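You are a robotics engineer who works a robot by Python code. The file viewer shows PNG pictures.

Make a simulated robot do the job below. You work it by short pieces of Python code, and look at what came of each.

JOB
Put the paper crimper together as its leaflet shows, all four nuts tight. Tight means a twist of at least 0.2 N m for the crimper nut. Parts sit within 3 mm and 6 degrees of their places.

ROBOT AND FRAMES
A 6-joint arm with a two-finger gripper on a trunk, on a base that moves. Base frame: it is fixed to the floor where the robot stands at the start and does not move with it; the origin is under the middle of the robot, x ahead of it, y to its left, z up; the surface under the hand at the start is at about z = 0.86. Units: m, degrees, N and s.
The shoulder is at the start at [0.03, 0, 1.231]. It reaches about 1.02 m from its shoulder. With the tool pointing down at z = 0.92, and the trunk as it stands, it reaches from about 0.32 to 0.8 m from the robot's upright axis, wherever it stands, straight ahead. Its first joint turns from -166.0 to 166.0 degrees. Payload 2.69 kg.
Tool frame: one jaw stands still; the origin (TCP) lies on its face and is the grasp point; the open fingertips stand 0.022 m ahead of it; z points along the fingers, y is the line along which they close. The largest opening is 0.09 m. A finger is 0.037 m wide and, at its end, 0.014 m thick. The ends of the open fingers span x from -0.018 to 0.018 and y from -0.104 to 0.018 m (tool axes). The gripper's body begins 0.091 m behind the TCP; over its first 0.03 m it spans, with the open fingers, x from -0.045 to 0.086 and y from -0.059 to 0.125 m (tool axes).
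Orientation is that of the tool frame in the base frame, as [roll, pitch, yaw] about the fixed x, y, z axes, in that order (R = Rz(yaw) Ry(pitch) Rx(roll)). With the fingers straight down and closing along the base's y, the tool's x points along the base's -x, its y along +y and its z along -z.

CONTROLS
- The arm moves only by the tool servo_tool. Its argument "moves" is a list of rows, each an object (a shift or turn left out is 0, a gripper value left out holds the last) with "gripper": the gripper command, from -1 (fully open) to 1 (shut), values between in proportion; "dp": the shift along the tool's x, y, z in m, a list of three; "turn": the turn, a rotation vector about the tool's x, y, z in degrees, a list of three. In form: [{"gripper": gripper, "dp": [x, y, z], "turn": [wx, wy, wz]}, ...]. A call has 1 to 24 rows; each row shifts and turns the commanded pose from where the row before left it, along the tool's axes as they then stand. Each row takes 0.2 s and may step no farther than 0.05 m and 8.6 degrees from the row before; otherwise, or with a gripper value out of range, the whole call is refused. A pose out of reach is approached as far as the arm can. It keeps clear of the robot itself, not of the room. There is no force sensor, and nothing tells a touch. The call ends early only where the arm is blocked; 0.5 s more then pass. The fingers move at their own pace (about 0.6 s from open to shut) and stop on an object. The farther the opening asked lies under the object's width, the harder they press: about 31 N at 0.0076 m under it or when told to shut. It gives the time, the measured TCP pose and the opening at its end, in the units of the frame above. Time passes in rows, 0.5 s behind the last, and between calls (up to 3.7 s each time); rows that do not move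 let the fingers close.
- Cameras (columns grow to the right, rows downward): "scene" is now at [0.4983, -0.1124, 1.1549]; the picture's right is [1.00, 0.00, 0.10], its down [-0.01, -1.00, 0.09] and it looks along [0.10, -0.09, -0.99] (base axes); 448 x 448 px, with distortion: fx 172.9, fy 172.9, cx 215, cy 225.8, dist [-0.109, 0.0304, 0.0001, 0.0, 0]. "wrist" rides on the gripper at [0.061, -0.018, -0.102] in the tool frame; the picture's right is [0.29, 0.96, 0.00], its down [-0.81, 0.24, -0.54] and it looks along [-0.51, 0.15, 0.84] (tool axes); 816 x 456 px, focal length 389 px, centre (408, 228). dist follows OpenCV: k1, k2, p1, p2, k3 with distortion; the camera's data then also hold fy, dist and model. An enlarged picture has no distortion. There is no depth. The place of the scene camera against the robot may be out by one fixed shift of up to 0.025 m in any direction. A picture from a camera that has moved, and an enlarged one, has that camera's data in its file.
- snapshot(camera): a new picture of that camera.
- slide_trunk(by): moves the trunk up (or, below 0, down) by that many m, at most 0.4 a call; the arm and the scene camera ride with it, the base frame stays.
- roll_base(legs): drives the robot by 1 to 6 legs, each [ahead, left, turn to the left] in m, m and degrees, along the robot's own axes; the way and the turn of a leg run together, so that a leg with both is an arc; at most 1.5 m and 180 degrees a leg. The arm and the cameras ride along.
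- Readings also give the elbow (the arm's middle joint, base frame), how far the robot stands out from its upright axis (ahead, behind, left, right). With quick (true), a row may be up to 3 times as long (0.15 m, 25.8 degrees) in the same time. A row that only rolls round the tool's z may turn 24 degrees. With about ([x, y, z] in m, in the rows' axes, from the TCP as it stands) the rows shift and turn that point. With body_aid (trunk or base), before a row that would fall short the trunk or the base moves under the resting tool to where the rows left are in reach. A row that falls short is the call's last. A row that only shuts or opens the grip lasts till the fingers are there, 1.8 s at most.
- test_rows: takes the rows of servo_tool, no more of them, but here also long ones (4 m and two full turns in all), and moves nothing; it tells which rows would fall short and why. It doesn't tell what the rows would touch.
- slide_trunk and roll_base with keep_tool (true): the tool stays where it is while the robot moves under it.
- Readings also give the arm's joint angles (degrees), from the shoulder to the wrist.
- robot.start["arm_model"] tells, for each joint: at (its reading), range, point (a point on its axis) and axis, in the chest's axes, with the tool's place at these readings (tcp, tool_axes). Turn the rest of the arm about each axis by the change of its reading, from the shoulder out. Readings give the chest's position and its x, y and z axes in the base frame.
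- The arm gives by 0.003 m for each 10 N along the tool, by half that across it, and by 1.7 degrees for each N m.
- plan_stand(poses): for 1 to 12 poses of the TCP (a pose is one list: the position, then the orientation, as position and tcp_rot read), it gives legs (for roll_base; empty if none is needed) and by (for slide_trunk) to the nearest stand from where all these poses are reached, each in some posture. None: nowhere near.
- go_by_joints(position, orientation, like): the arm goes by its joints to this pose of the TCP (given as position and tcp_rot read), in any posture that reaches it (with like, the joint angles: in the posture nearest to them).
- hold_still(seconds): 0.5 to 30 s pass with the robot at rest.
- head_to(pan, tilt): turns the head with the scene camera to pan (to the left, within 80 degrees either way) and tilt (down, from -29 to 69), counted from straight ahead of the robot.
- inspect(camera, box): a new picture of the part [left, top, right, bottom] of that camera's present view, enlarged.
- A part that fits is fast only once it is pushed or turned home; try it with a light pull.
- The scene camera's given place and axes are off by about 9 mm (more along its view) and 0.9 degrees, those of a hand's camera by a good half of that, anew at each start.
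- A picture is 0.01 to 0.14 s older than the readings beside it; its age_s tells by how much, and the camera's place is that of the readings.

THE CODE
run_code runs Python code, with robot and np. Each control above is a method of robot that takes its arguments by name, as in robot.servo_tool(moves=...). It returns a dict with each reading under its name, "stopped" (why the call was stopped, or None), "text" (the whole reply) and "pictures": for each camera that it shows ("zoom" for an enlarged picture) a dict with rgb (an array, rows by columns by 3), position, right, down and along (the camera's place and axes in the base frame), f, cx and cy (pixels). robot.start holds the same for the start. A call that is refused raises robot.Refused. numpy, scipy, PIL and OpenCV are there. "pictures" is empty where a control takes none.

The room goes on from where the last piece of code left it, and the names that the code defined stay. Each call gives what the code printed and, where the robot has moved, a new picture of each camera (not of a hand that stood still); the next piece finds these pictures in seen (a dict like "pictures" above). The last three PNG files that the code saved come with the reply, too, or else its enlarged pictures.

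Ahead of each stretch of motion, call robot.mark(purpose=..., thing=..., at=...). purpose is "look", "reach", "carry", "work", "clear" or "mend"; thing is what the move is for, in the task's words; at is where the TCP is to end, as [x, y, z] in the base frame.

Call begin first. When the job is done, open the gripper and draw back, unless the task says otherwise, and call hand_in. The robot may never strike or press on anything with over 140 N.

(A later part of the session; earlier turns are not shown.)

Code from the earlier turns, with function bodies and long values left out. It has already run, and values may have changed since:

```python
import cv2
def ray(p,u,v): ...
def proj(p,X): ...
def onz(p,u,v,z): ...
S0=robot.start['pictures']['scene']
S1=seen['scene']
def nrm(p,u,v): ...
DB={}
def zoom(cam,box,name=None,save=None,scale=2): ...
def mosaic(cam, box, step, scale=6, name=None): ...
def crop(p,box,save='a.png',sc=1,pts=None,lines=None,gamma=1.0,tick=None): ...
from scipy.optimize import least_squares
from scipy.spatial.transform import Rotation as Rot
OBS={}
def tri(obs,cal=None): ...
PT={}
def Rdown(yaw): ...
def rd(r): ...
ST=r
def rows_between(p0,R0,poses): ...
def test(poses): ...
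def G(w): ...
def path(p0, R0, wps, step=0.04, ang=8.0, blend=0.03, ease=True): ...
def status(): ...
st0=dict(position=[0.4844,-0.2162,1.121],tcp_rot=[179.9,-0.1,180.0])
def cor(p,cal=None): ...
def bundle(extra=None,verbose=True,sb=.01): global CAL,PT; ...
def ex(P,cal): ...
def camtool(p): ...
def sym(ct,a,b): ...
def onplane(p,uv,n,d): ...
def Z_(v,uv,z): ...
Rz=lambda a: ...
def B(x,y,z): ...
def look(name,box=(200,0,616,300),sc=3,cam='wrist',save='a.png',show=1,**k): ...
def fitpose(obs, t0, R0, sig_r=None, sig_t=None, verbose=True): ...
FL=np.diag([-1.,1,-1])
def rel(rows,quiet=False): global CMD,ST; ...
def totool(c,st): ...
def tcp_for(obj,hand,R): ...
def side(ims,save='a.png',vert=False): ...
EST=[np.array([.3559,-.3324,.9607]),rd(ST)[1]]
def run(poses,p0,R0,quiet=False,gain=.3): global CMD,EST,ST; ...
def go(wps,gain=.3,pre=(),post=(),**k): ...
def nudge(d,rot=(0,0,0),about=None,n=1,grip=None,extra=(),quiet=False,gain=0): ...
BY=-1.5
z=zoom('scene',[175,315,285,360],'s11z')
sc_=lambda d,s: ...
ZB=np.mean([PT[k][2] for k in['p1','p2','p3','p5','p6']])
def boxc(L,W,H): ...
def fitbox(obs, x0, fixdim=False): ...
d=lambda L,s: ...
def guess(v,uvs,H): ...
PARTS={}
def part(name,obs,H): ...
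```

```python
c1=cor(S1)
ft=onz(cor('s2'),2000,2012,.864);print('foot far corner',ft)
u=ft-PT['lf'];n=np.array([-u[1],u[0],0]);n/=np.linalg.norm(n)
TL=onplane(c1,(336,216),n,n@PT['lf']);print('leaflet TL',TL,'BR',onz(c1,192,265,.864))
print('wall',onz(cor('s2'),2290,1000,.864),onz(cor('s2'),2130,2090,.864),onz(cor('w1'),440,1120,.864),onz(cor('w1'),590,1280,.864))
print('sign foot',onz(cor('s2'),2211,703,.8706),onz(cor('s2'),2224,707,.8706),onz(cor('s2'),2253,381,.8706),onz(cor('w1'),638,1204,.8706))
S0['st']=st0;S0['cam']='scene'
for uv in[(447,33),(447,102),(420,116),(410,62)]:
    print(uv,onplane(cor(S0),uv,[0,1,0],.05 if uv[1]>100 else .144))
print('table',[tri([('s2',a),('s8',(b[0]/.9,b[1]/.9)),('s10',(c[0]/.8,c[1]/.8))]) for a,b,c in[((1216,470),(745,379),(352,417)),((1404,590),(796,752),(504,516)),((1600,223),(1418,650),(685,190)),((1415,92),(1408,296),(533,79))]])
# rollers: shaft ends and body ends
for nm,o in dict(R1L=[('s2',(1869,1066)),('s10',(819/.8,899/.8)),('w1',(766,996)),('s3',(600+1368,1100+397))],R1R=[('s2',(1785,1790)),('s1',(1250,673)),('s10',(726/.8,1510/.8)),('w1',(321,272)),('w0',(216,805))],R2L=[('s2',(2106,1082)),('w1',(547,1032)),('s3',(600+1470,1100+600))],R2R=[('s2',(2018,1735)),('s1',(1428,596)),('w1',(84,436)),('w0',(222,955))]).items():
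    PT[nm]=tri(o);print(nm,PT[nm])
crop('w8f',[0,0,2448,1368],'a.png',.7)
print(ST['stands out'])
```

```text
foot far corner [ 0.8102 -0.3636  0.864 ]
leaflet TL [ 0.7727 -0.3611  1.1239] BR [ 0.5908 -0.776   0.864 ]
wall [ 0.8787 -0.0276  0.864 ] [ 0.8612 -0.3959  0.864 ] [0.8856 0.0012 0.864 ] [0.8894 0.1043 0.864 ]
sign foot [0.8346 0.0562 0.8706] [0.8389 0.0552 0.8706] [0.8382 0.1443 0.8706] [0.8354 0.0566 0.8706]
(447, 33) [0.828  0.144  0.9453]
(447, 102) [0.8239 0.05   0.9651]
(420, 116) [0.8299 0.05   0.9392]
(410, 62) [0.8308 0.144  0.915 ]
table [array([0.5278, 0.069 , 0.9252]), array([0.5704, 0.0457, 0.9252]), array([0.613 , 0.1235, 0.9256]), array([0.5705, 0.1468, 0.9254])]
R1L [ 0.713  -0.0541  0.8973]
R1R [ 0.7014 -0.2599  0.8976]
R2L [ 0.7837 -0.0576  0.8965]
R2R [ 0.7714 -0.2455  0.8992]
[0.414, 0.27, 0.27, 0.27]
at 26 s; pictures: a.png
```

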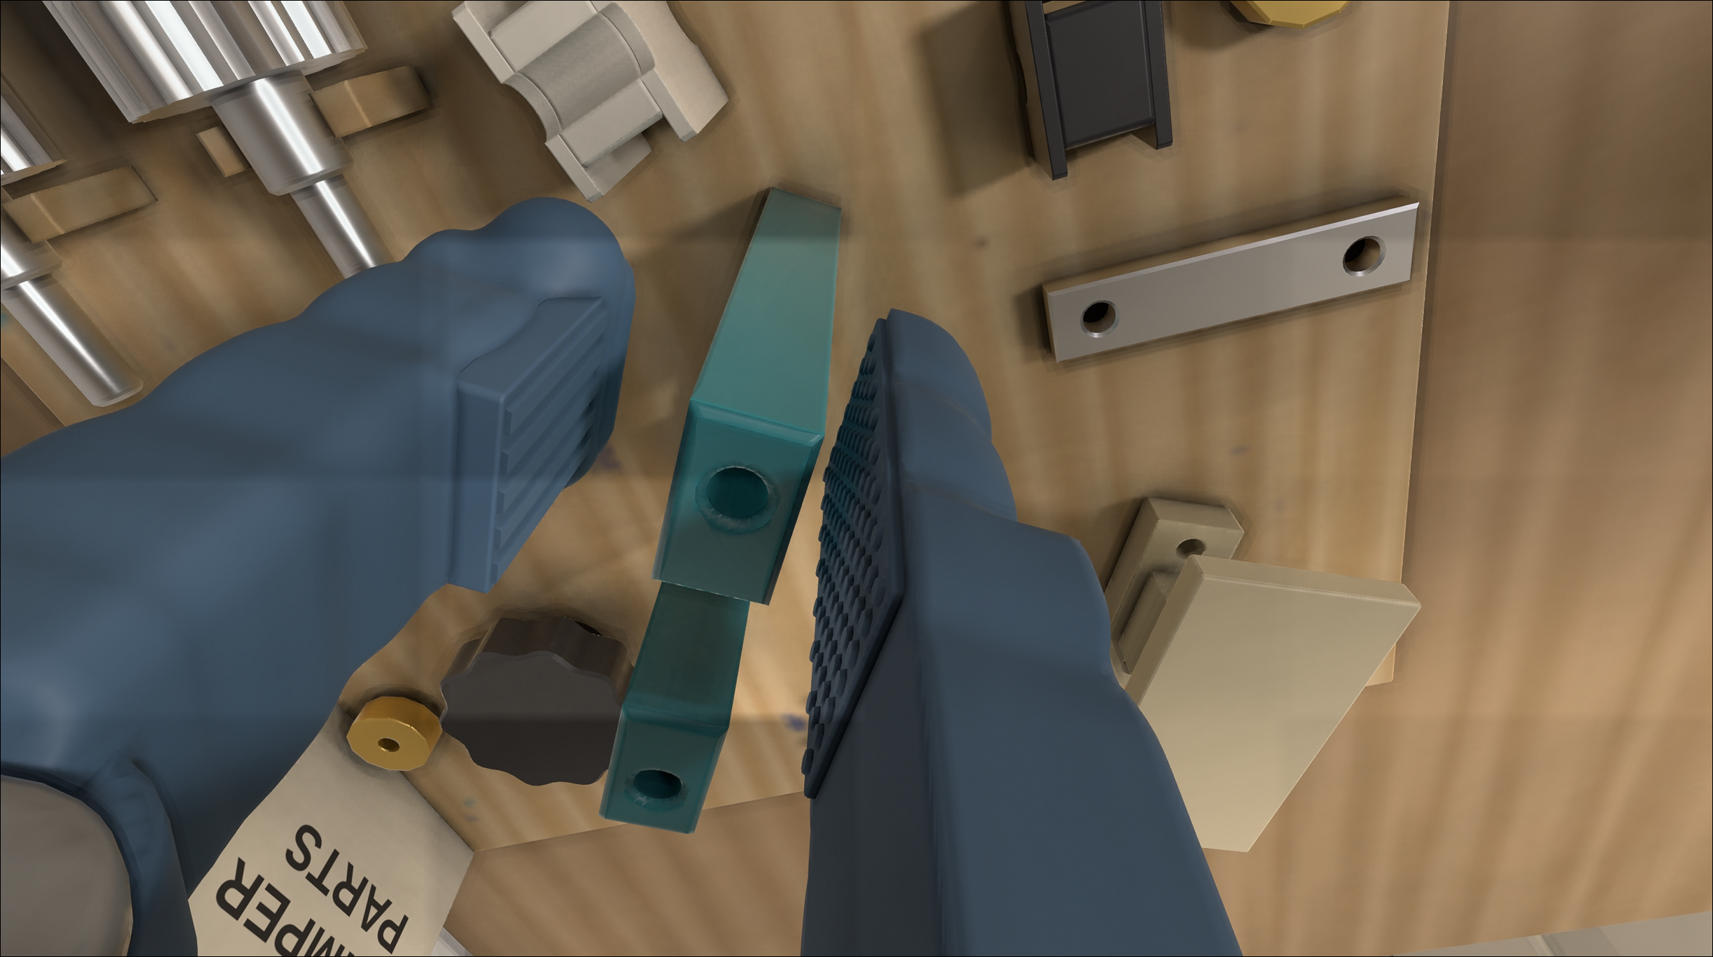

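```python
def leave(dy=.003,up=.08,w=.034,thing='',pre=None):
    p,R=EST;ty=R[:,1];e=p+ty*dy+[0,0,up]
    robot.mark(purpose='clear',thing=thing,at=e.tolist())
    n=max(1,int(np.ceil((up-.012)/.04)))
    return run([(p,R,G(w)),(p+ty*dy+[0,0,.012],R)]+[(p+ty*dy+[0,0,.012+(up-.012)*(i+1)/n],R) for i in range(n)],p,R,gain=0,quiet=True)
def blockgrasp(name,flip=False,tip=.002):
    x=PARTS[name];a=x[2]+(180 if flip else 0)
    return np.array([x[0],x[1],ZB+.022+tip])+Rz(a)@[0,.0115,0],Rdown(a)
leave(w=.036,thing='second side frame')
g,R=blockgrasp('brassA');ty=R[:,1]
robot.mark(purpose='reach',thing='brass bearing block',at=g.tolist())
go([(g+ty*.003+[0,0,.11],R),(g+ty*.003+[0,0,.003],R)],blend=.04)
print(ST['stands out'])
m=look('w13',(200,40,520,300),sc=4)
z=look('s13',(130,370,270,448),sc=6,cam='scene',save='b.png')
```

```text
t 32.0 p [0.6632 0.1355 0.8986] rot [180.0, 0.1, 153.7] open 0.0363 J [-12.2, 59.9, 0.0, 80.0, -0.1, 39.8, 38.6]
  err mm [-0.1 -0.4  1. ] deg [-0.04 -0.09  0.34]
[0.765, 0.27, 0.27, 0.27]
at 32 s; pictures: scene, wrist, a.png, b.png
```

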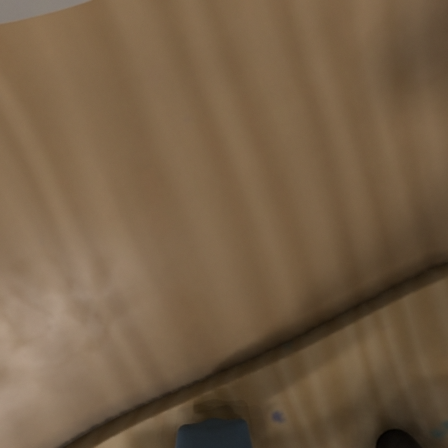

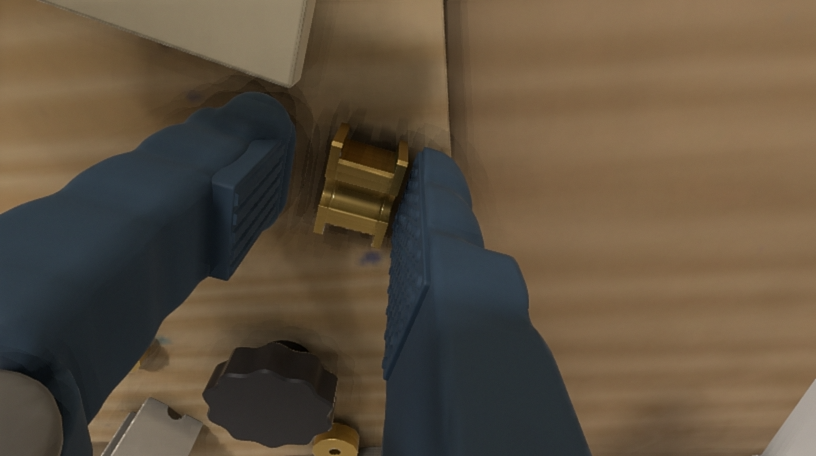

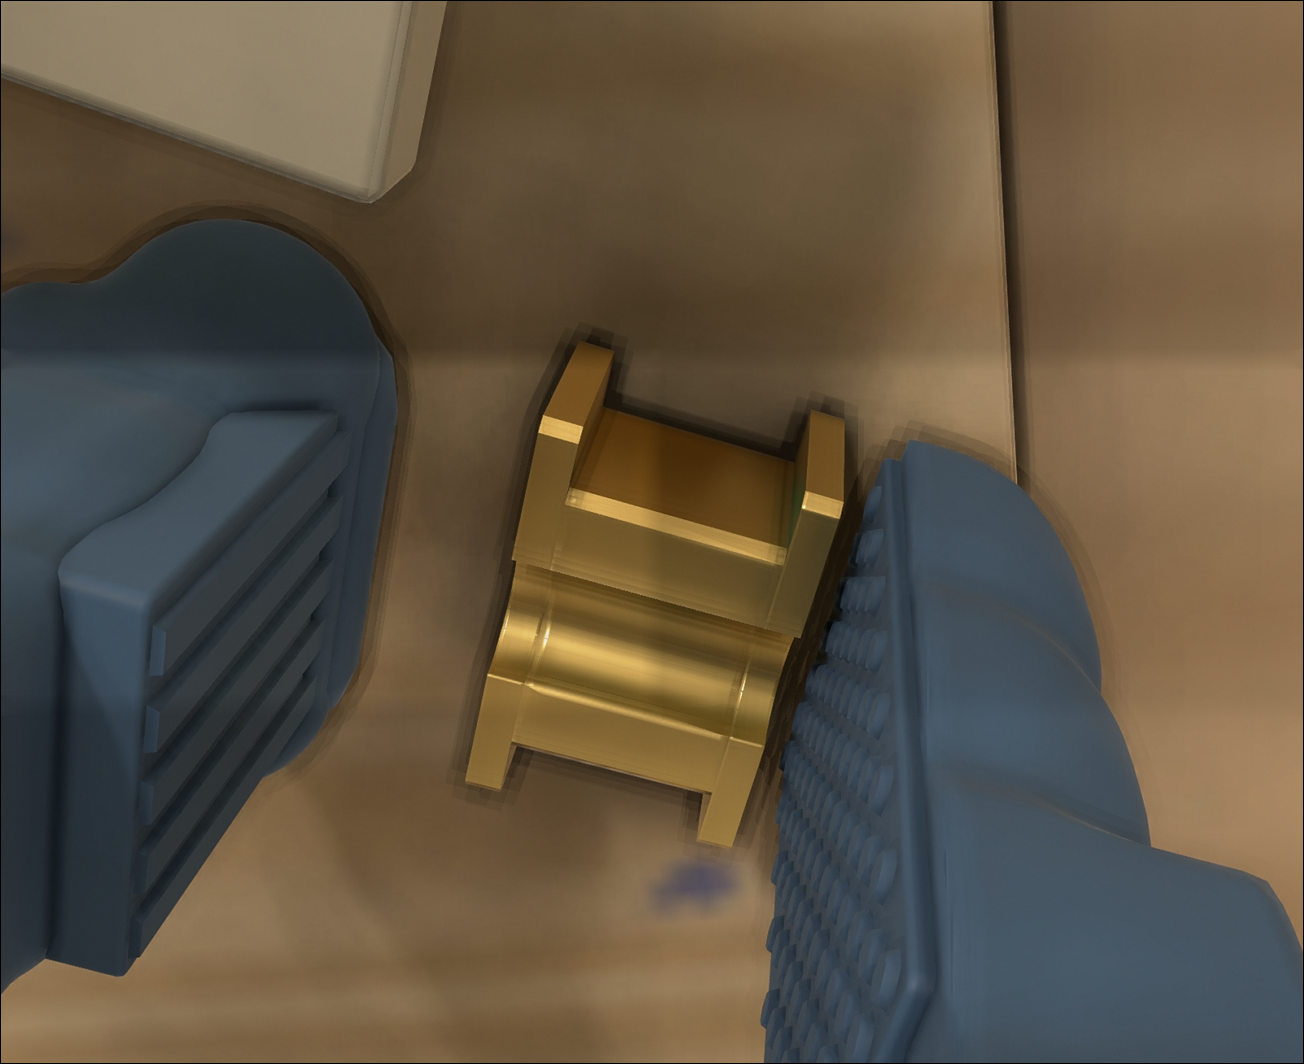

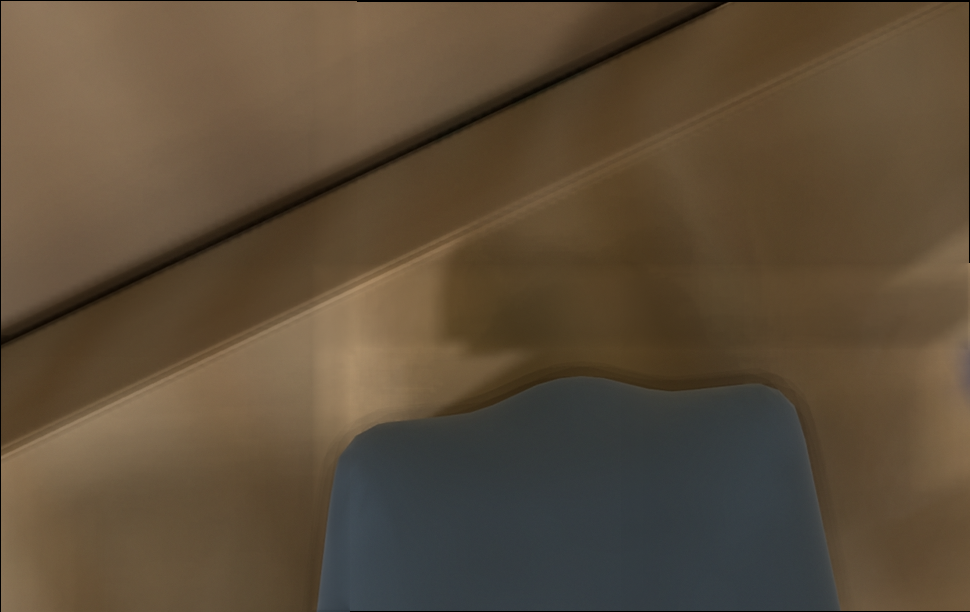

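```python
uv=np.array([(540,433),(577,443),(803,508),(840,517),(513,558),(798,638),(489,676),(763,745),(466,783),(500,790),(697,840),(730,846),(580,342),(845,417),(566,502),(783,563),(513,743),(710,793),(604,408),(794,461)],float)
def bm(L,W,Wi,H,g,C):
    c=.001
    return np.array([[-L+c,-W,H],[-L+c,-Wi,H],[-L+c,Wi,H],[-L+c,W,H],[-g,-W,H],[-g,W,H],[g,-W,H],[g,W,H],[L-c,-W,H],[L-c,-Wi,H],[L-c,Wi,H],[L-c,W,H],[-L,-W,c],[-L,W,c],[-C+c,-Wi,H],[-C+c,Wi,H],[C-c,-Wi,H],[C-c,Wi,H],[-C,-Wi,c],[-C,Wi,c]])
cw=cor('w13')
def f(x): return (proj(cw,bm(*x[3:])@Rz(x[2]).T+[x[0],x[1],ZB])-uv).ravel()
s=least_squares(f,[.6568,.1229,-26.6,.0165,.0115,.0085,.02,.005,.012],x_scale=[.001,.001,1]+[.001]*6,loss='soft_l1',f_scale=2)
print(s.x[:3],np.round(s.x[3:]*1e3,2),np.round(s.fun,0));print('p3',onz(cw,697,884,ZB),PT['p3'])
BLK=s.x[3:].copy()
t,R=fitpose([(camtool(DB['w13']),bm(*BLK),uv)],np.array([0,-.014,.027]),FL,sig_r=[.2,.2,3])
```

```text
[  0.6568   0.1216 -26.1747] [16.94 11.4   8.46 19.65  5.3  12.06] [-0. -1.  2.  0. -2. -1. -2.  0.  0.  1.  1. -1. -0. -1.  0.  2.  1. -1.  1.  0.  0. -1.  0.  2.  1. -1. -1.  2. -0.  1. -0.  0. -1. -0.  1.  1. -1.
 -2.  1.  1.]
p3 [0.6936 0.1164 0.8706] [0.6938 0.117  0.8708]
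fit t [ -2.62 -13.74  26.37] rot [0.02 0.01 0.02] res [-0. -1.  2.  0. -2. -1. -2.  0.  0.  1.  1. -1. -0. -1.  0.  2.  0. -1.  1.  0.  0. -1.  0.  2.  0. -1. -1.  2. -0.  1.  0.  1. -1. -0.  1.  1. -1.
 -2.  1.  0.  0.  0.  0.]
at 32 s; pictures: none, as the robot has not moved
```

```python
BLK=np.array([.017,.0115,.0085,.02,.0053,.012])
nudge(EST[1]@np.array([-.0026,-.0024,.003]),grip=G(.03),extra=[([0,0,0],1)])
m=look('w14',(260,80,480,280),sc=5)
```

```text
t 32.8 p [0.6635 0.1331 0.8947] rot [-179.9, 0.0, 153.7] open 0.0231 J [-11.9, 60.4, 0.0, 79.6, -0.1, 39.8, 38.3]
  err mm [-1.   0.6 -0.2] deg [-0.08  0.07  0.24]
at 33 s; pictures: scene, wrist, a.png
```

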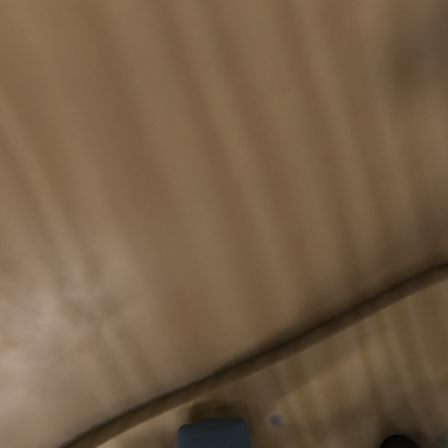

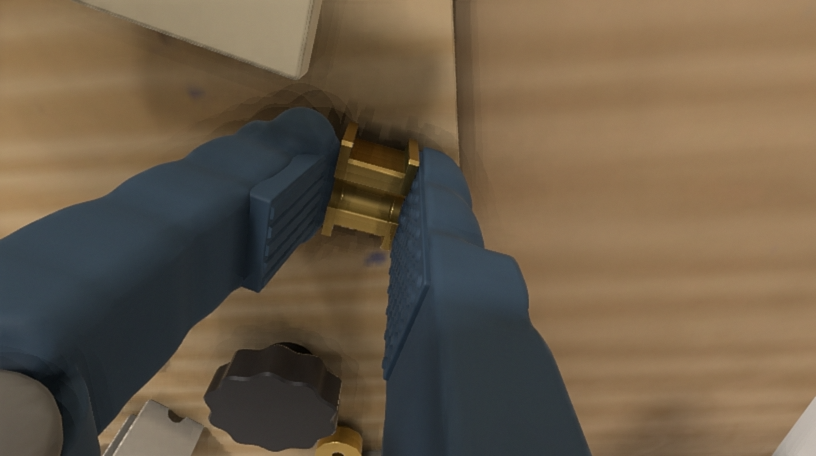

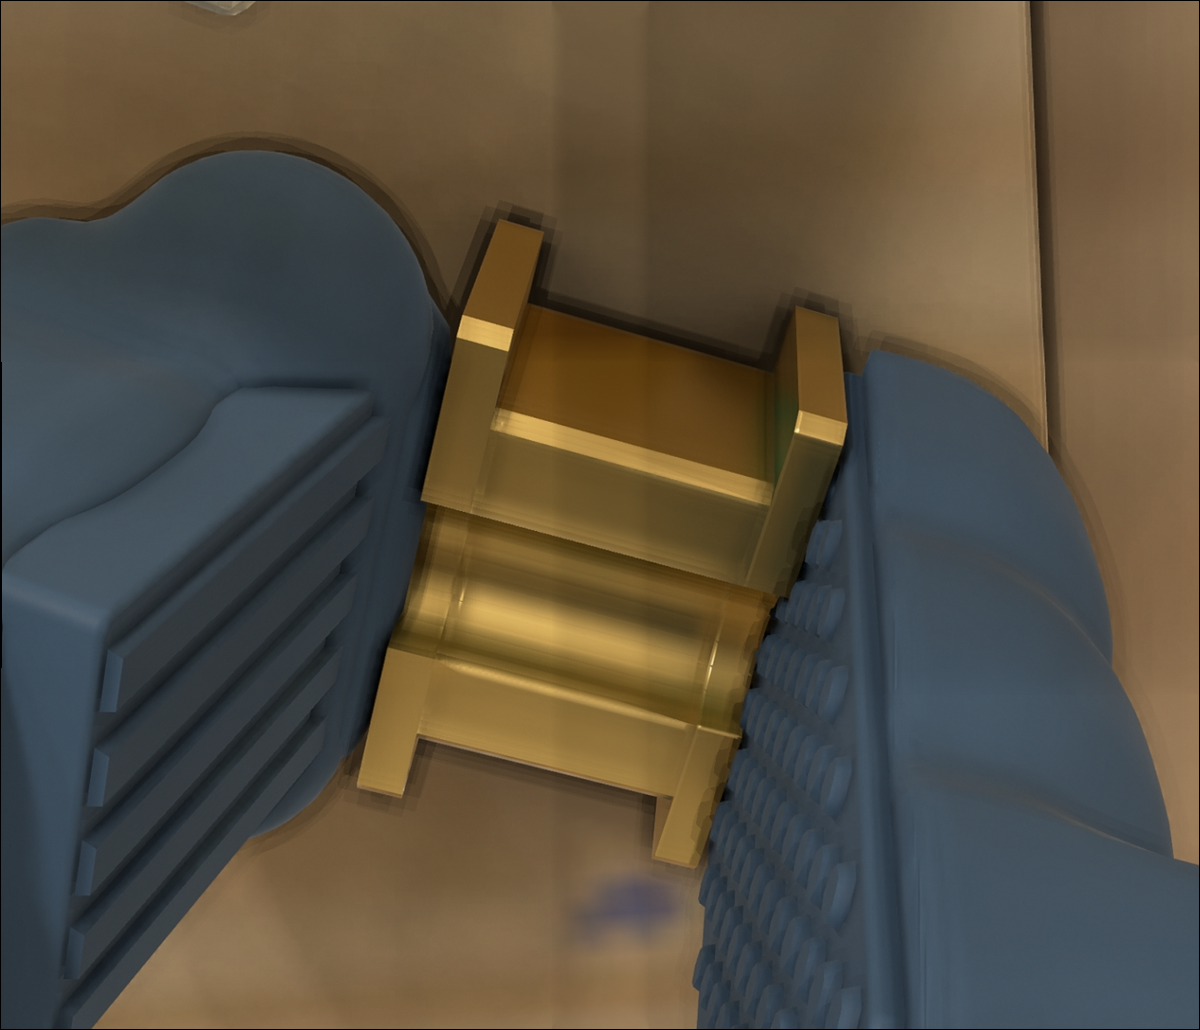

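```python
uv=np.array([(457,338),(508,351),(795,434),(842,446),(421,499),(789,599),(388,648),(741,737),(357,789),(402,798),(653,859),(696,868),(499,219),(838,319),(491,429),(768,503),(417,736),(670,797),(531,303),(775,373)],float)
hand,Rh=fitpose([(camtool(DB['w14']),bm(*BLK),uv)],np.array([0,-.0115,.023]),FL,sig_r=[3,3,3])
Rb=Rdown(BY)
tgt=tcp_for(B(0,.08,.105+.004),hand,Rb);print(tgt)
p,R=EST
robot.mark(purpose='carry',thing='brass bearing block',at=(tgt-[0,0,.094]).tolist())
go([(p+[0,0,.12],R),(tgt+[0.0,0,.045],Rb),(tgt,Rb)],blend=.04)
m=look('w15',(260,40,480,360),sc=4)
z=look('s15',(150,360,300,448),sc=6,cam='scene',save='b.png')
```

```text
fit t [ -0.66 -11.07  24.16] rot [ 0.7  -0.18  0.03] res [ 1. -2.  1.  0. -2. -3. -0. -1. -0.  2. -0.  1. -0.  1. -0.  2. -0. -3.  0. -1.  0. -1.  0.  1.  2. -0.  0. -1. -1.  0.  1.  3.  0. -1.  3.  2. -2.
  0. -1.  1.  0. -0.  0.]
[ 0.383  -0.169   1.0092]
t 37.0 p [ 0.3827 -0.169   1.0099] rot [-179.9, 0.1, 178.5] open 0.0231 J [25.7, 25.4, 0.0, 132.5, 0.0, 22.0, -24.2]
  err mm [-0.3  0.   0.7] deg [-0.1 -0.1 -0. ]
at 37 s; pictures: scene, wrist, a.png, b.png
```

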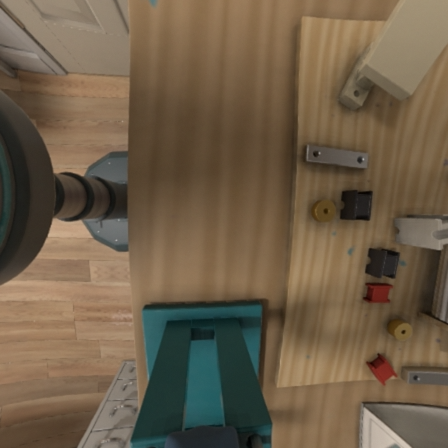

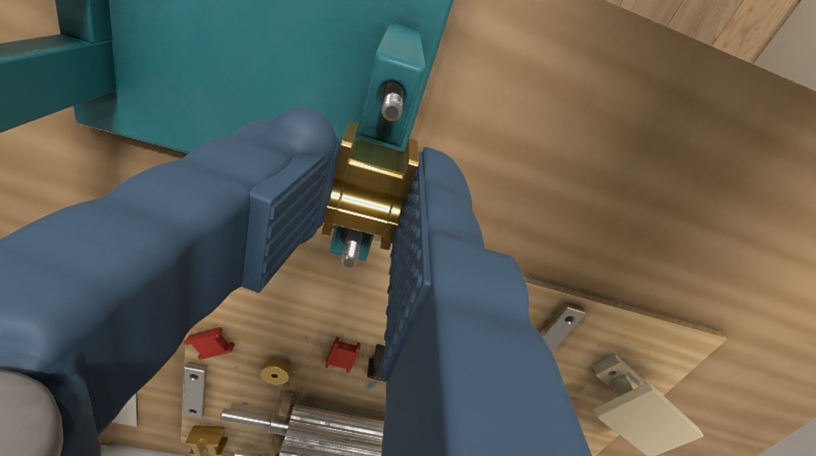

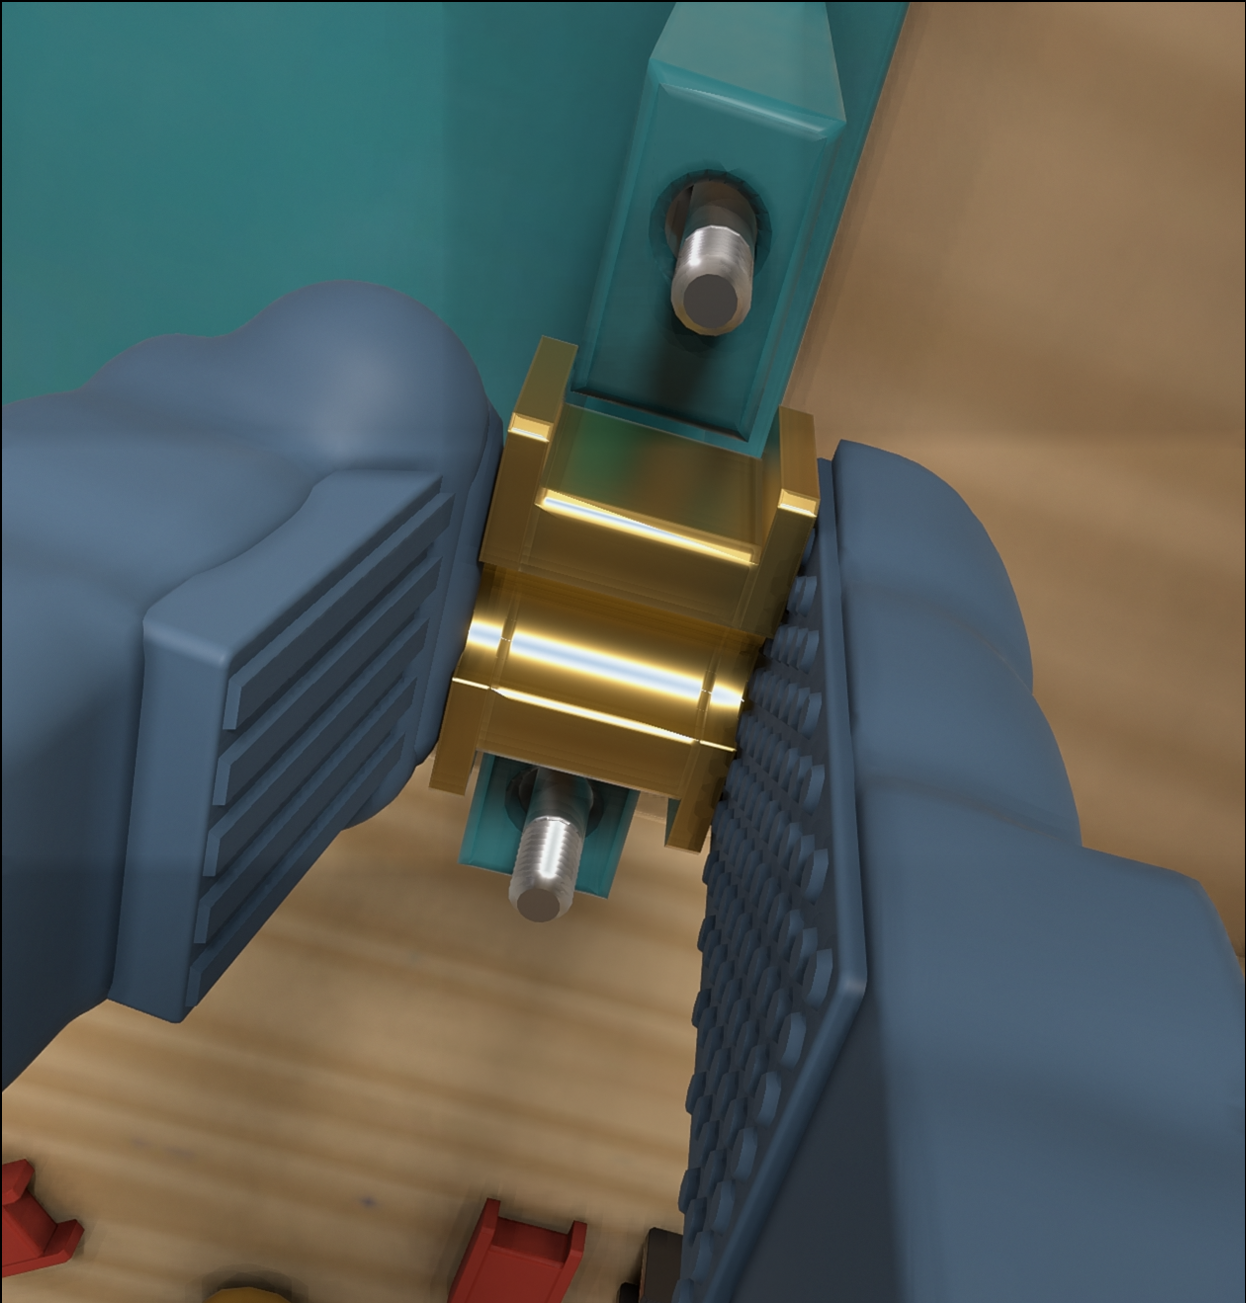

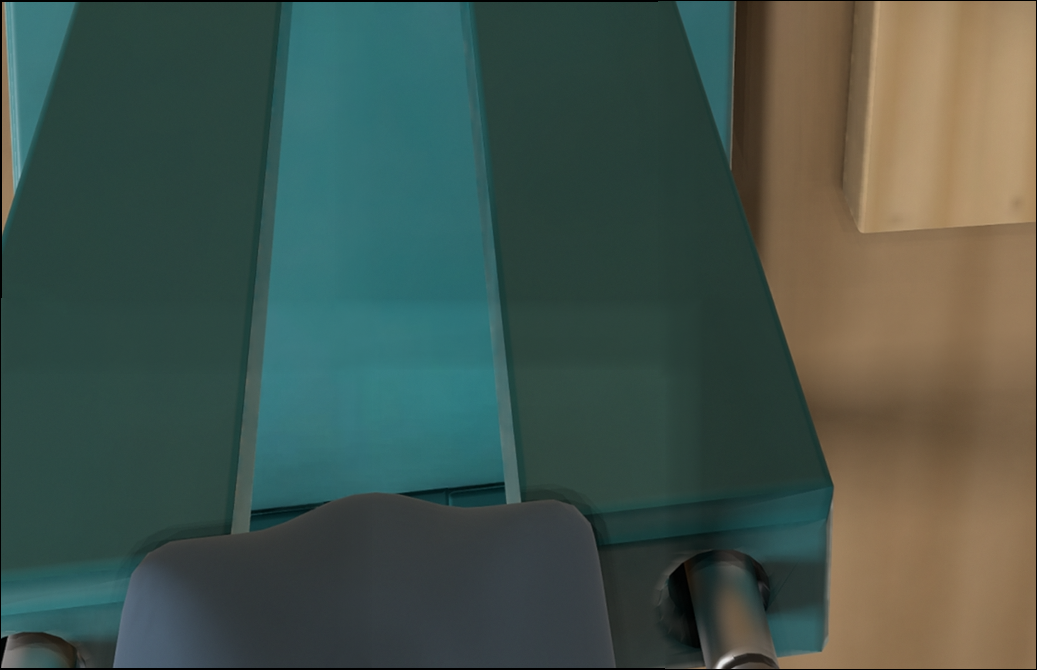

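```python
ct=camtool(DB['w15'])
Mf=np.array([[-39.7,-7.7,-.5],[-39.7,7.7,-.5],[39.7,-7.7,-.3],[39.7,7.7,-.3],[-29,0,0],[29,0,0]])/1e3
tf,Rf=fitpose([(ct,Mf,[(650,58),(846,122),(460,862),(608,898),(711,227),(556,800)])],np.array([0,-.011,.028]),FL,sig_r=[.3,.3,3])
for k,uv in(('near',(710,301)),('far',(539,905))):
    print(k,np.round(Rf.T@(onplane(ct,uv,[0,0,1],tf[2]-.0166)-tf)*1e3,2))
print('chamfer start',[np.round(Rf.T@(onplane(ct,uv,[0,0,1],tf[2])-tf)*1e3,2) for uv in[(578,392),(752,441)]])
print('block pred',proj(ct,bm(*BLK)[[0,3,8,12,13]]@Rh.T+hand))
print('offset frame-block',np.round((tf-hand)*1e3,2))
```

```text
fit t [ -1.37 -11.63  26.8 ] rot [-0.03  0.22 -0.23] res [ 2.  0. -2. -2.  1.  1. -1. -0.  0.  1.  0. -0. -0.  1. -0.]
near [-28.04   0.87  16.49]
far [29.11  0.58 16.71]
chamfer start [array([-12.55,  -7.25,  -0.04]), array([-12.67,   8.18,  -0.05])]
block pred [[509.2278 429.1399]
 [816.6973 516.1873]
 [428.7471 788.9193]
 [543.899  335.0653]
 [813.6443 414.4178]]
offset frame-block [-0.71 -0.56  2.65]
at 37 s; pictures: none, as the robot has not moved
```

```python
def tnudge(d,**k): return nudge(EST[1]@np.array(d),**k)
def dz(z): return (np.array([0,0,z]),)
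def held_shift(a,b,box):
    # picture shift of the held part between two wrist views
    A=DB[a]['rgb'].mean(2).astype(np.float32);Bm=DB[b]['rgb'].mean(2).astype(np.float32)
    l,t,r_,bt=box;res=cv2.matchTemplate(Bm,A[t:bt,l:r_],cv2.TM_CCOEFF_NORMED);_,mx,_,loc=cv2.minMaxLoc(res)
    return loc[0]-l,loc[1]-t,round(mx,2)
tnudge([-.0007,-.0006,.0005],extra=[dz(-.004),dz(-.005),dz(-.005)])
m=look('w16',(260,40,480,360),sc=4,show=.6)
print(held_shift('w15','w16',(480,420,780,760)))
```

```text
t 38.2 p [ 0.3845 -0.1692  0.9946] rot [-179.9, 0.1, 178.5] open 0.0231 J [25.6, 27.5, 0.0, 132.4, 0.1, 20.0, -24.1]
  err mm [ 0.9  0.4 -0.3] deg [-0.07 -0.07 -0.  ]
(0, 0, 0.98)
at 38 s; pictures: scene, wrist, a.png
```

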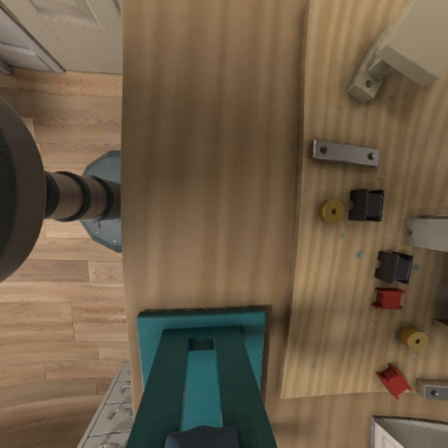

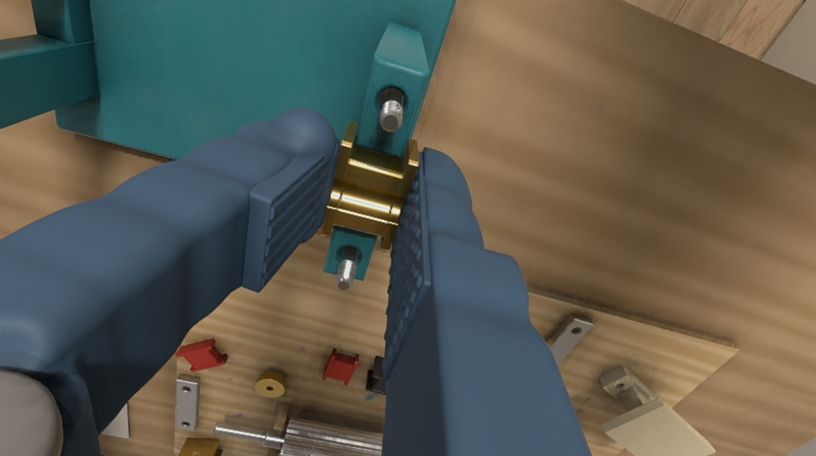

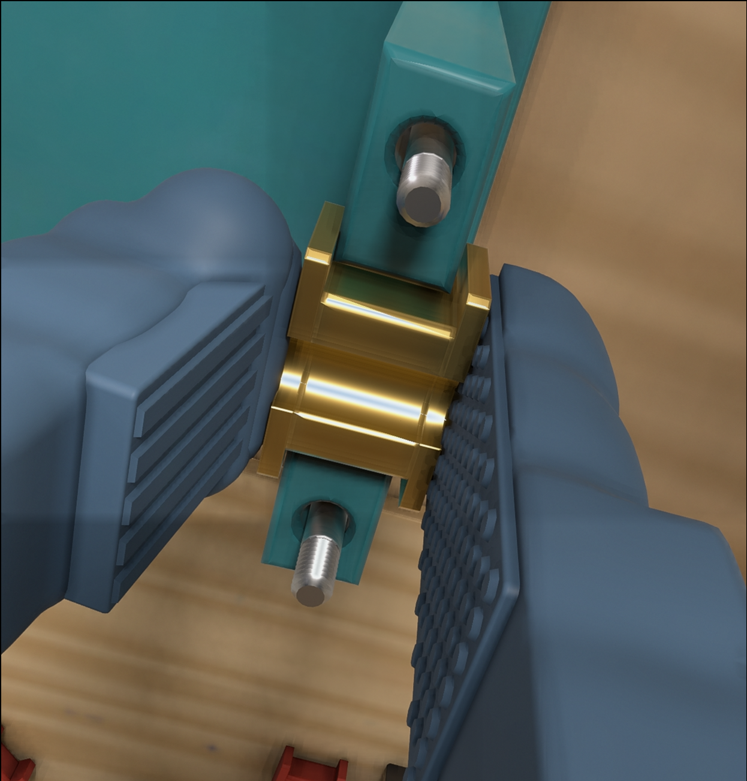

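```python
nudge([0,0,-.072],n=4,extra=[dz(-.0058)])
m=look('w17',(260,40,480,360),sc=4,show=.6)
print(held_shift('w15','w17',(480,420,780,760)))
```

```text
t 39.6 p [ 0.3832 -0.1692  0.9179] rot [-179.9, 0.1, 178.5] open 0.0231 J [25.6, 39.4, 0.0, 131.2, 0.1, 9.2, -24.3]
  err mm [-0.4  0.4  0.8] deg [-0.07 -0.07 -0.  ]
(198, 23, 0.48)
at 40 s; pictures: scene, wrist, a.png
```

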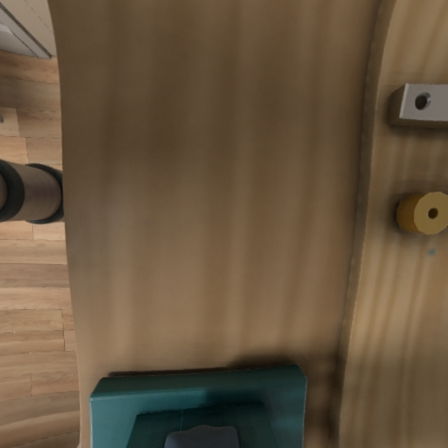

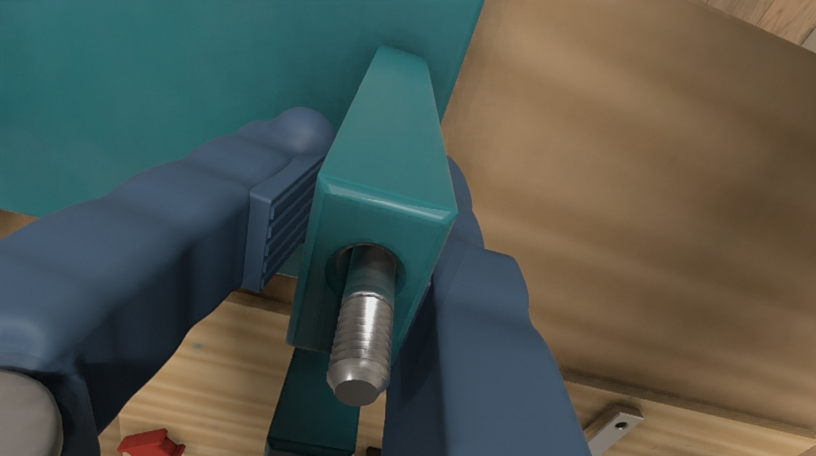

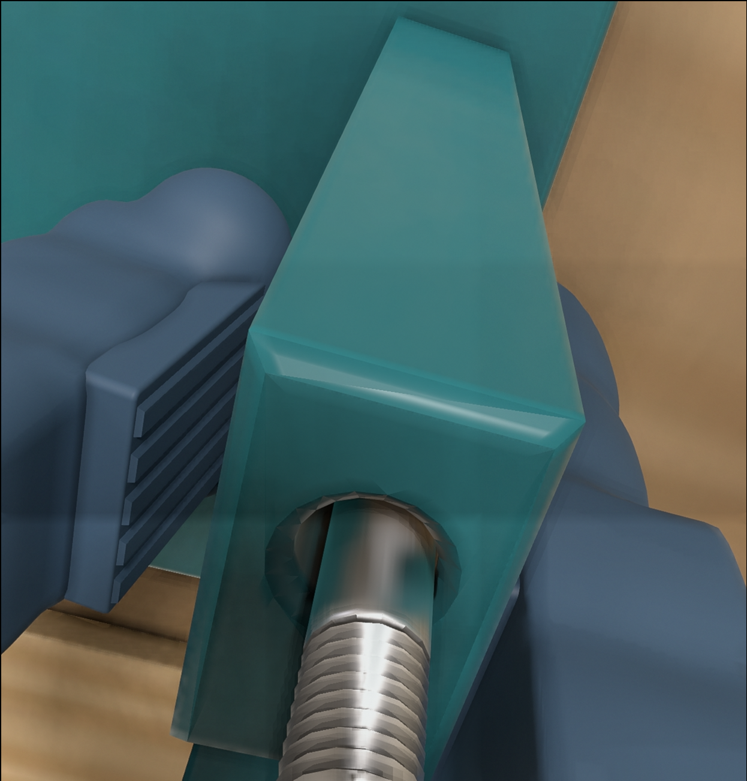

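```python
def surf(x,y,z,h=.006):
    g=[np.linspace(a,b,max(2,int(np.ceil((b-a)/h))+1)) for a,b in(x,y,z)]
    P=np.stack(np.meshgrid(*g,indexing='ij'),-1);m=np.ones(P.shape[:3],bool);m[1:-1,1:-1,1:-1]=False
    return P[m]
HINGE=np.array([0,-.046,-.085])
def gripper_pts(w):
    th=np.arcsin(np.clip((.046-w)/.097,-1,1))
    mv=np.r_[surf((-.0185,.0185),(-.014,0),(.06,.097),.003),surf((-.021,.021),(-.022,0),(0,.06))]@Rot.from_euler('x',-th).as_matrix().T+HINGE
    a=np.linspace(0,2*np.pi,40);cyl=np.array([[.06*np.cos(t),.06*np.sin(t),z] for t in a for z in np.arange(-.3,-.12,.01)])
    return dict(fixed=np.r_[surf((-.0185,.0185),(0,.018),(-.01,.022),.003),surf((-.024,.024),(0,.032),(-.091,-.01))],moving=mv,
      body=surf((-.048,.048),(-.06,.125),(-.2,-.091),.008),cam=surf((.04,.086),(-.059,.02),(-.14,-.091)),wrist=cyl)
ENV={}
def addbox(name,c,R,half): ENV[name]=(np.array(c,float),R,np.array(half,float))
def sdf(P,b):
    q=np.abs((P-b[0])@b[1])-b[2];return np.linalg.norm(np.maximum(q,0),axis=1)+np.minimum(q.max(1),0)
e1=TL-PT['lf'];l1=np.linalg.norm(e1);e1/=l1;e2=np.array([.5908,-.776,.864])-PT['lf'];e2-=e1*(e1@e2);l2=np.linalg.norm(e2);e2/=l2
addbox('leaflet',PT['lf']+e1*l1/2+e2*l2/2,np.array([e1,e2,np.cross(e1,e2)]).T,[l1/2,l2/2,.003])
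addbox('wall',[.88+.1,-.005,1.3],Rz(-3),[.1,1,.5]);addbox('sign',[.838,.1,.93],Rz(-3),[.003,.046,.07])
addbox('board',[.66,-.07,ZB-.05],Rz(-3),[.17,.23,.05]);addbox('bench',[.6,0,.864-.05],Rz(-3),[.29,1,.05])
for k,x in PARTS.items():
    H=dict(br=.02,wh=.04,bl=.02,re=.01)[k[:2]];addbox(k,[x[0],x[1],ZB+H/2],Rz(x[2]),[.017,.0115,H/2])
for k in('n1','n2','n3','n4'): addbox(k,[*PT[k][:2],ZB+.006],Rz(0),[.012,.012,.006])
for k in('sA','sB'):
    u=PT[k+'f']-PT[k+'n'];addbox(k,[*((PT[k+'f']+PT[k+'n'])/2)[:2],ZB+.004],Rz(np.degrees(np.arctan2(u[1],u[0]))),[.04,.008,.004])
for k in('R1','R2'):
    u=PT[k+'L']-PT[k+'R'];l=np.linalg.norm(u);u/=l;Rr=Rz(np.degrees(np.arctan2(u[1],u[0])))
    addbox(k+'shaft',(PT[k+'L']+PT[k+'R'])/2,Rr,[l/2,.005,.005]);addbox(k,PT[k+'L']-u*.094,Rr,[.05,.021,.021]);addbox(k+'cradle',[*(PT[k+'L']-u*.094)[:2],ZB+.011],Rr,[.06,.022,.011])
addbox('feedtable',[.5704,.0962,ZB+.0275],Rz(61.3),[.0445,.0245,.0275]);addbox('knob',[.755,.072,ZB+.016],Rz(0),[.028,.028,.016])
addbox('plate',B(0,0,-.006),Rz(BY),[.07,.1,.006])
for s_,k in((1,'L'),(-1,'R')):
    addbox('frame'+k,B(0,s_*.08,.0525),Rz(BY),[.04,.008,.0525])
    for sx,j in((-1,'N'),(1,'F')): addbox('rod'+k+j,B(sx*.029,s_*.08,.061),Rz(BY),[.003,.003,.061])
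ENV.pop('brassA')
def clear(poses,w,skip=(),lim=.015):
    gp=gripper_pts(w);out={}
    for i,q in enumerate(poses):
        for gk,P in gp.items():
            Pw=P@q[1].T+q[0]
            for k,b in ENV.items():
                if k in skip: continue
                d=sdf(Pw,b).min()
                if d<lim and d<out.get((k,gk),(9,))[0]: out[(k,gk)]=(d,i)
    return '; '.join('%s-%s %.1f@%d'%(k[0],k[1],v[0]*1e3,v[1]) for k,v in sorted(out.items(),key=lambda kv:kv[1][0]))
Ry_=lambda a:Rot.from_euler('y',a,degrees=True).as_matrix();Rx_=lambda a:Rot.from_euler('x',a,degrees=True).as_matrix()
x=PARTS['brassB'];a=x[2]+180
for lean in(10,13):
    R=Rdown(a)@Ry_(lean);print('tool z',R[:,2])
    g=np.array([x[0],x[1],ZB+.0275])+Rz(a)@[.002,.0115+.003,0]
    print(lean,g,clear([(g,R)],.036,lim=.04));print(test([([.38,-.166,1.03],Rdown(0)),([.72,-.24,1.0],R),(g+[0,0,.05],R),(g+Rz(a)@[0,-.003,-.003],R)]))
```

```text
tool z [ 0.0347 -0.1701 -0.9848]
10 [ 0.7716 -0.281   0.8981] board-fixed 2.6@0; brassB-fixed 3.0@0; sB-fixed 5.5@0; bench-fixed 9.2@0; brassB-moving 10.0@0; R2shaft-fixed 11.0@0; board-moving 11.6@0; bench-moving 18.1@0; wall-cam 19.3@0; leaflet-body 26.0@0; wall-moving 26.4@0; wall-body 27.7@0; R1shaft-fixed 28.9@0; R2shaft-moving 29.6@0; leaflet-cam 30.3@0; wall-wrist 39.5@0
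every row is in reach
tool z [ 0.045  -0.2204 -0.9744]
13 [ 0.7716 -0.281   0.8981] board-fixed 1.9@0; brassB-fixed 3.0@0; sB-fixed 5.6@0; bench-fixed 8.5@0; brassB-moving 10.0@0; R2shaft-fixed 10.7@0; board-moving 10.7@0; bench-moving 17.3@0; wall-cam 20.7@0; wall-moving 27.5@0; R1shaft-fixed 28.8@0; wall-body 29.0@0; R2shaft-moving 29.5@0; leaflet-body 31.3@0; leaflet-cam 32.8@0
every row is in reach
at 40 s; pictures: scene, wrist
```

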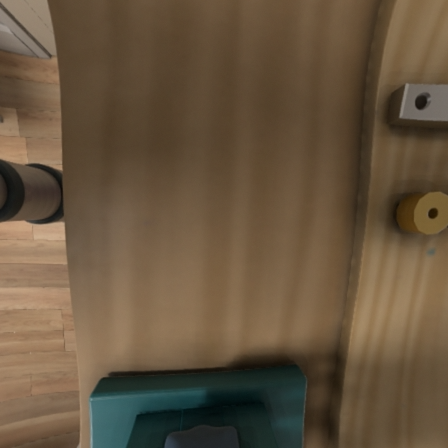

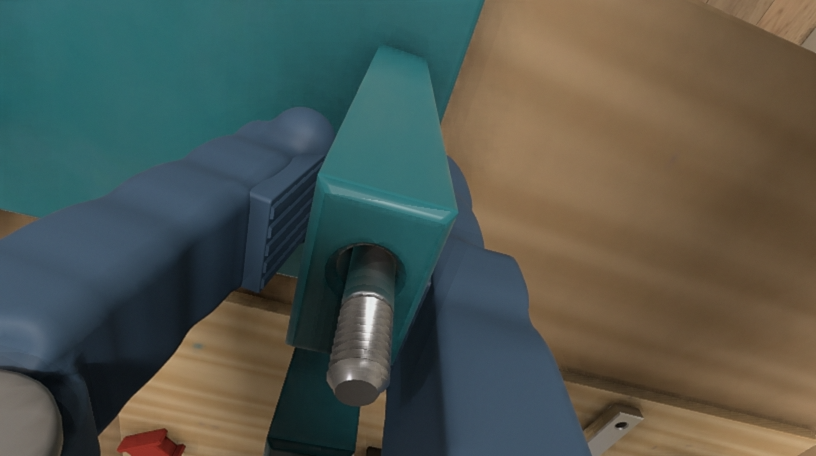

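```python
Rg=Rdown(a)@Ry_(11);g=np.array([x[0],x[1],ZB+.0285])+Rz(a)@[.002,.0115+.003,0]
p0,R0=EST;p1=p0+[0,.002,.11]
wps=[([.5,-.19,1.03],Rdown(35)),(g+[-.03,.03,.085],Rg),(g+[0,.004,.045],Rg),(g,Rg)]
ps=path(p1,R0,wps,blend=.03);print(len(ps),clear(ps,.036,lim=.025))
leave(dy=.002,up=.11,w=.036,thing='brass bearing block')
addbox('brassL',B(0,.08,.025),Rz(BY),[.017,.0115,.01])
robot.mark(purpose='reach',thing='second brass bearing block',at=g.tolist())
go(wps,blend=.03)
m=look('w18',(260,60,480,300),sc=4)
```

```text
17 brassB-fixed 3.0@16; board-fixed 3.4@16; sB-fixed 5.5@16; rodLF-fixed 8.1@1; bench-fixed 10.0@16; brassB-moving 10.0@16; R2shaft-fixed 10.9@16; board-moving 12.3@16; bench-moving 18.9@16; wall-cam 19.8@16; rodLN-fixed 22.1@0; leaflet-cam 23.8@14; frameL-fixed 24.4@0
t 45.9 p [ 0.7713 -0.2802  0.8985] rot [179.9, -10.9, -78.4] open 0.0356 J [17.9, 81.2, 0.0, 33.2, -11.1, 60.6, -114.4]
  err mm [-0.3  0.8 -0.6] deg [0.08 0.12 0.04]
at 46 s; pictures: scene, wrist, a.png
```

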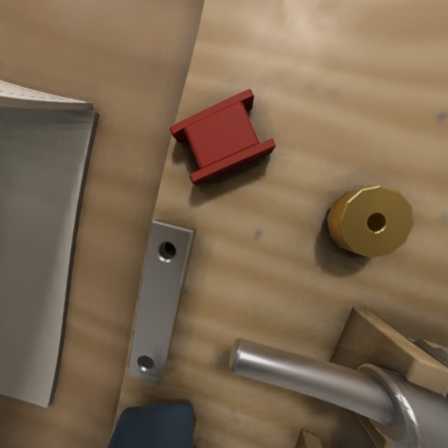

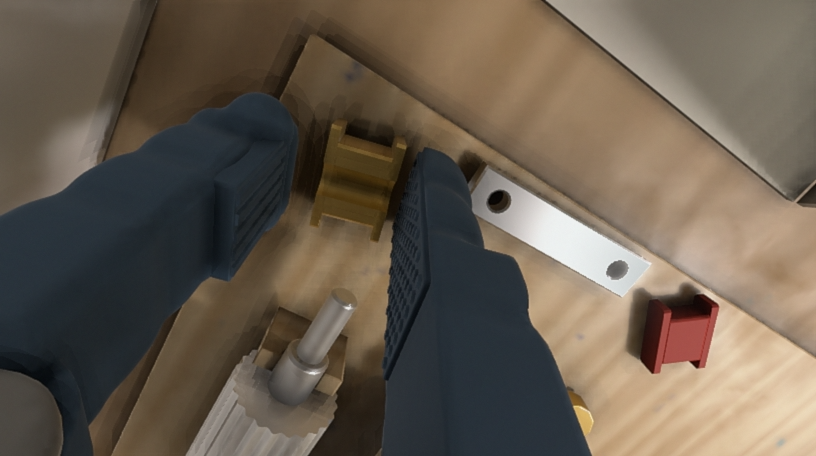

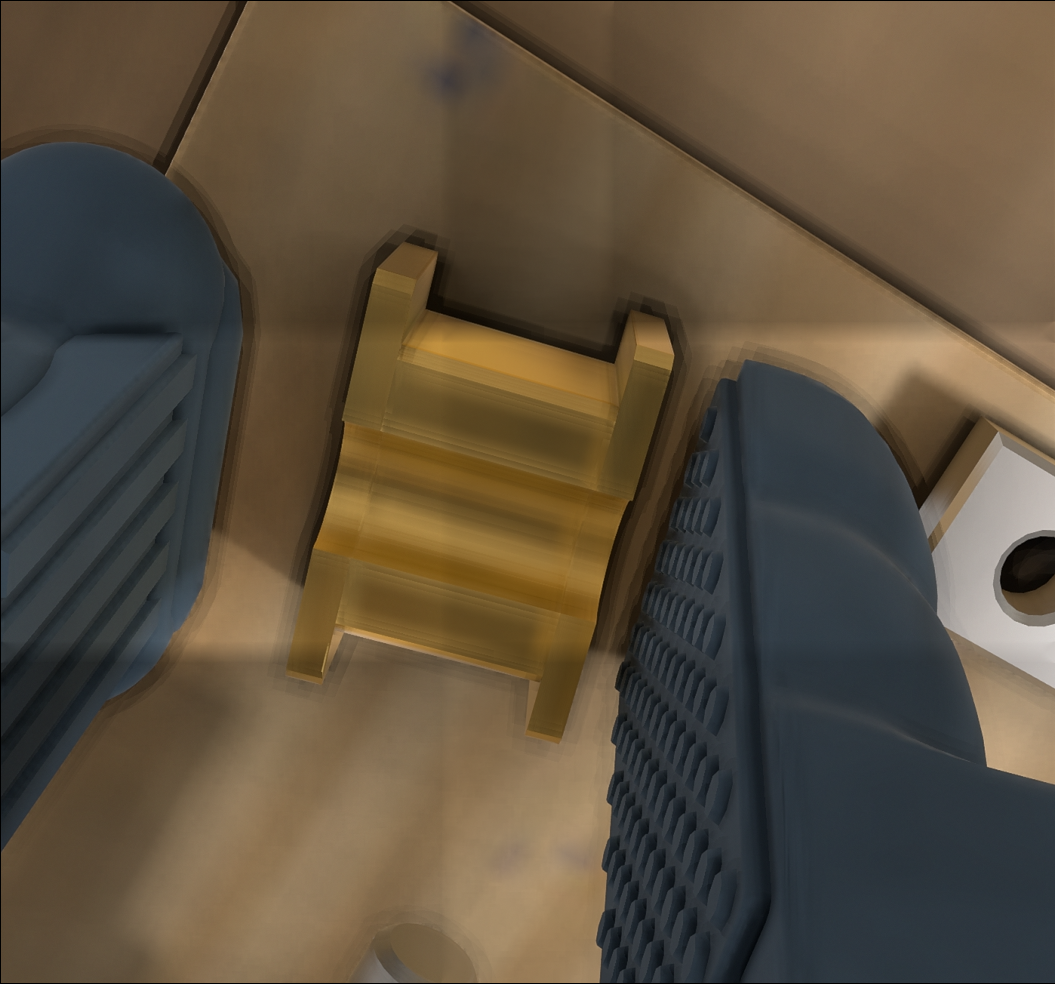

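```python
look('s18',(110,70,448,440),sc=4,cam='scene',save='b.png',show=.8);look('w18f',(180,0,816,456),sc=3,save=None)
I=[0,1,2,3,4,5,6,7,8,9,10,11,12,13,14,15]
uv=np.array([(374,284),(410,294),(633,359),(671,370),(343,420),(633,501),(314,548),(596,621),(288,671),(322,680),(528,732),(560,740),(406,241),(664,318),(398,359),(615,421)],float)
Rrel=Ry_(11).T@FL
t,R=fitpose([(camtool(DB['w18']),bm(*BLK)[I],uv)],np.array([0,-.014,.027]),Rrel,sig_r=[.3,.3,3])
print('in block axes',np.round(R.T@t*1e3,2))
tw,Rw=fitpose([(cor('w18'),bm(*BLK)[I],uv)],np.array([x[0],x[1],ZB]),Rz(a),sig_r=[.2,.2,3])
```

```text
fit t [ -2.67 -15.16  27.46] rot [-0.01  0.08 -0.08] res [-1. -1.  3.  0.  0. -1. -0. -1. -0.  0. -1. -0. -0.  1. -0.  2. -1. -0.  1. -0. -1. -1.  2. -0. -1.  0.  0.  0. -0.  0.  0.  0. -0.  0. -0.]
in block axes [ -2.6  -15.17 -27.46]
fit t [ 784.33 -281.36  871.86] rot [-0.04  0.08  0.05] res [-1. -1.  3.  0.  0. -0.  0. -0. -0.  0. -1. -0. -0.  1. -0.  2. -1. -0.  1. -0. -2. -1.  1. -0. -1.  0. -0.  0.  0.  0.  0.  0. -0.  1.  0.]
at 46 s; pictures: b.png
```

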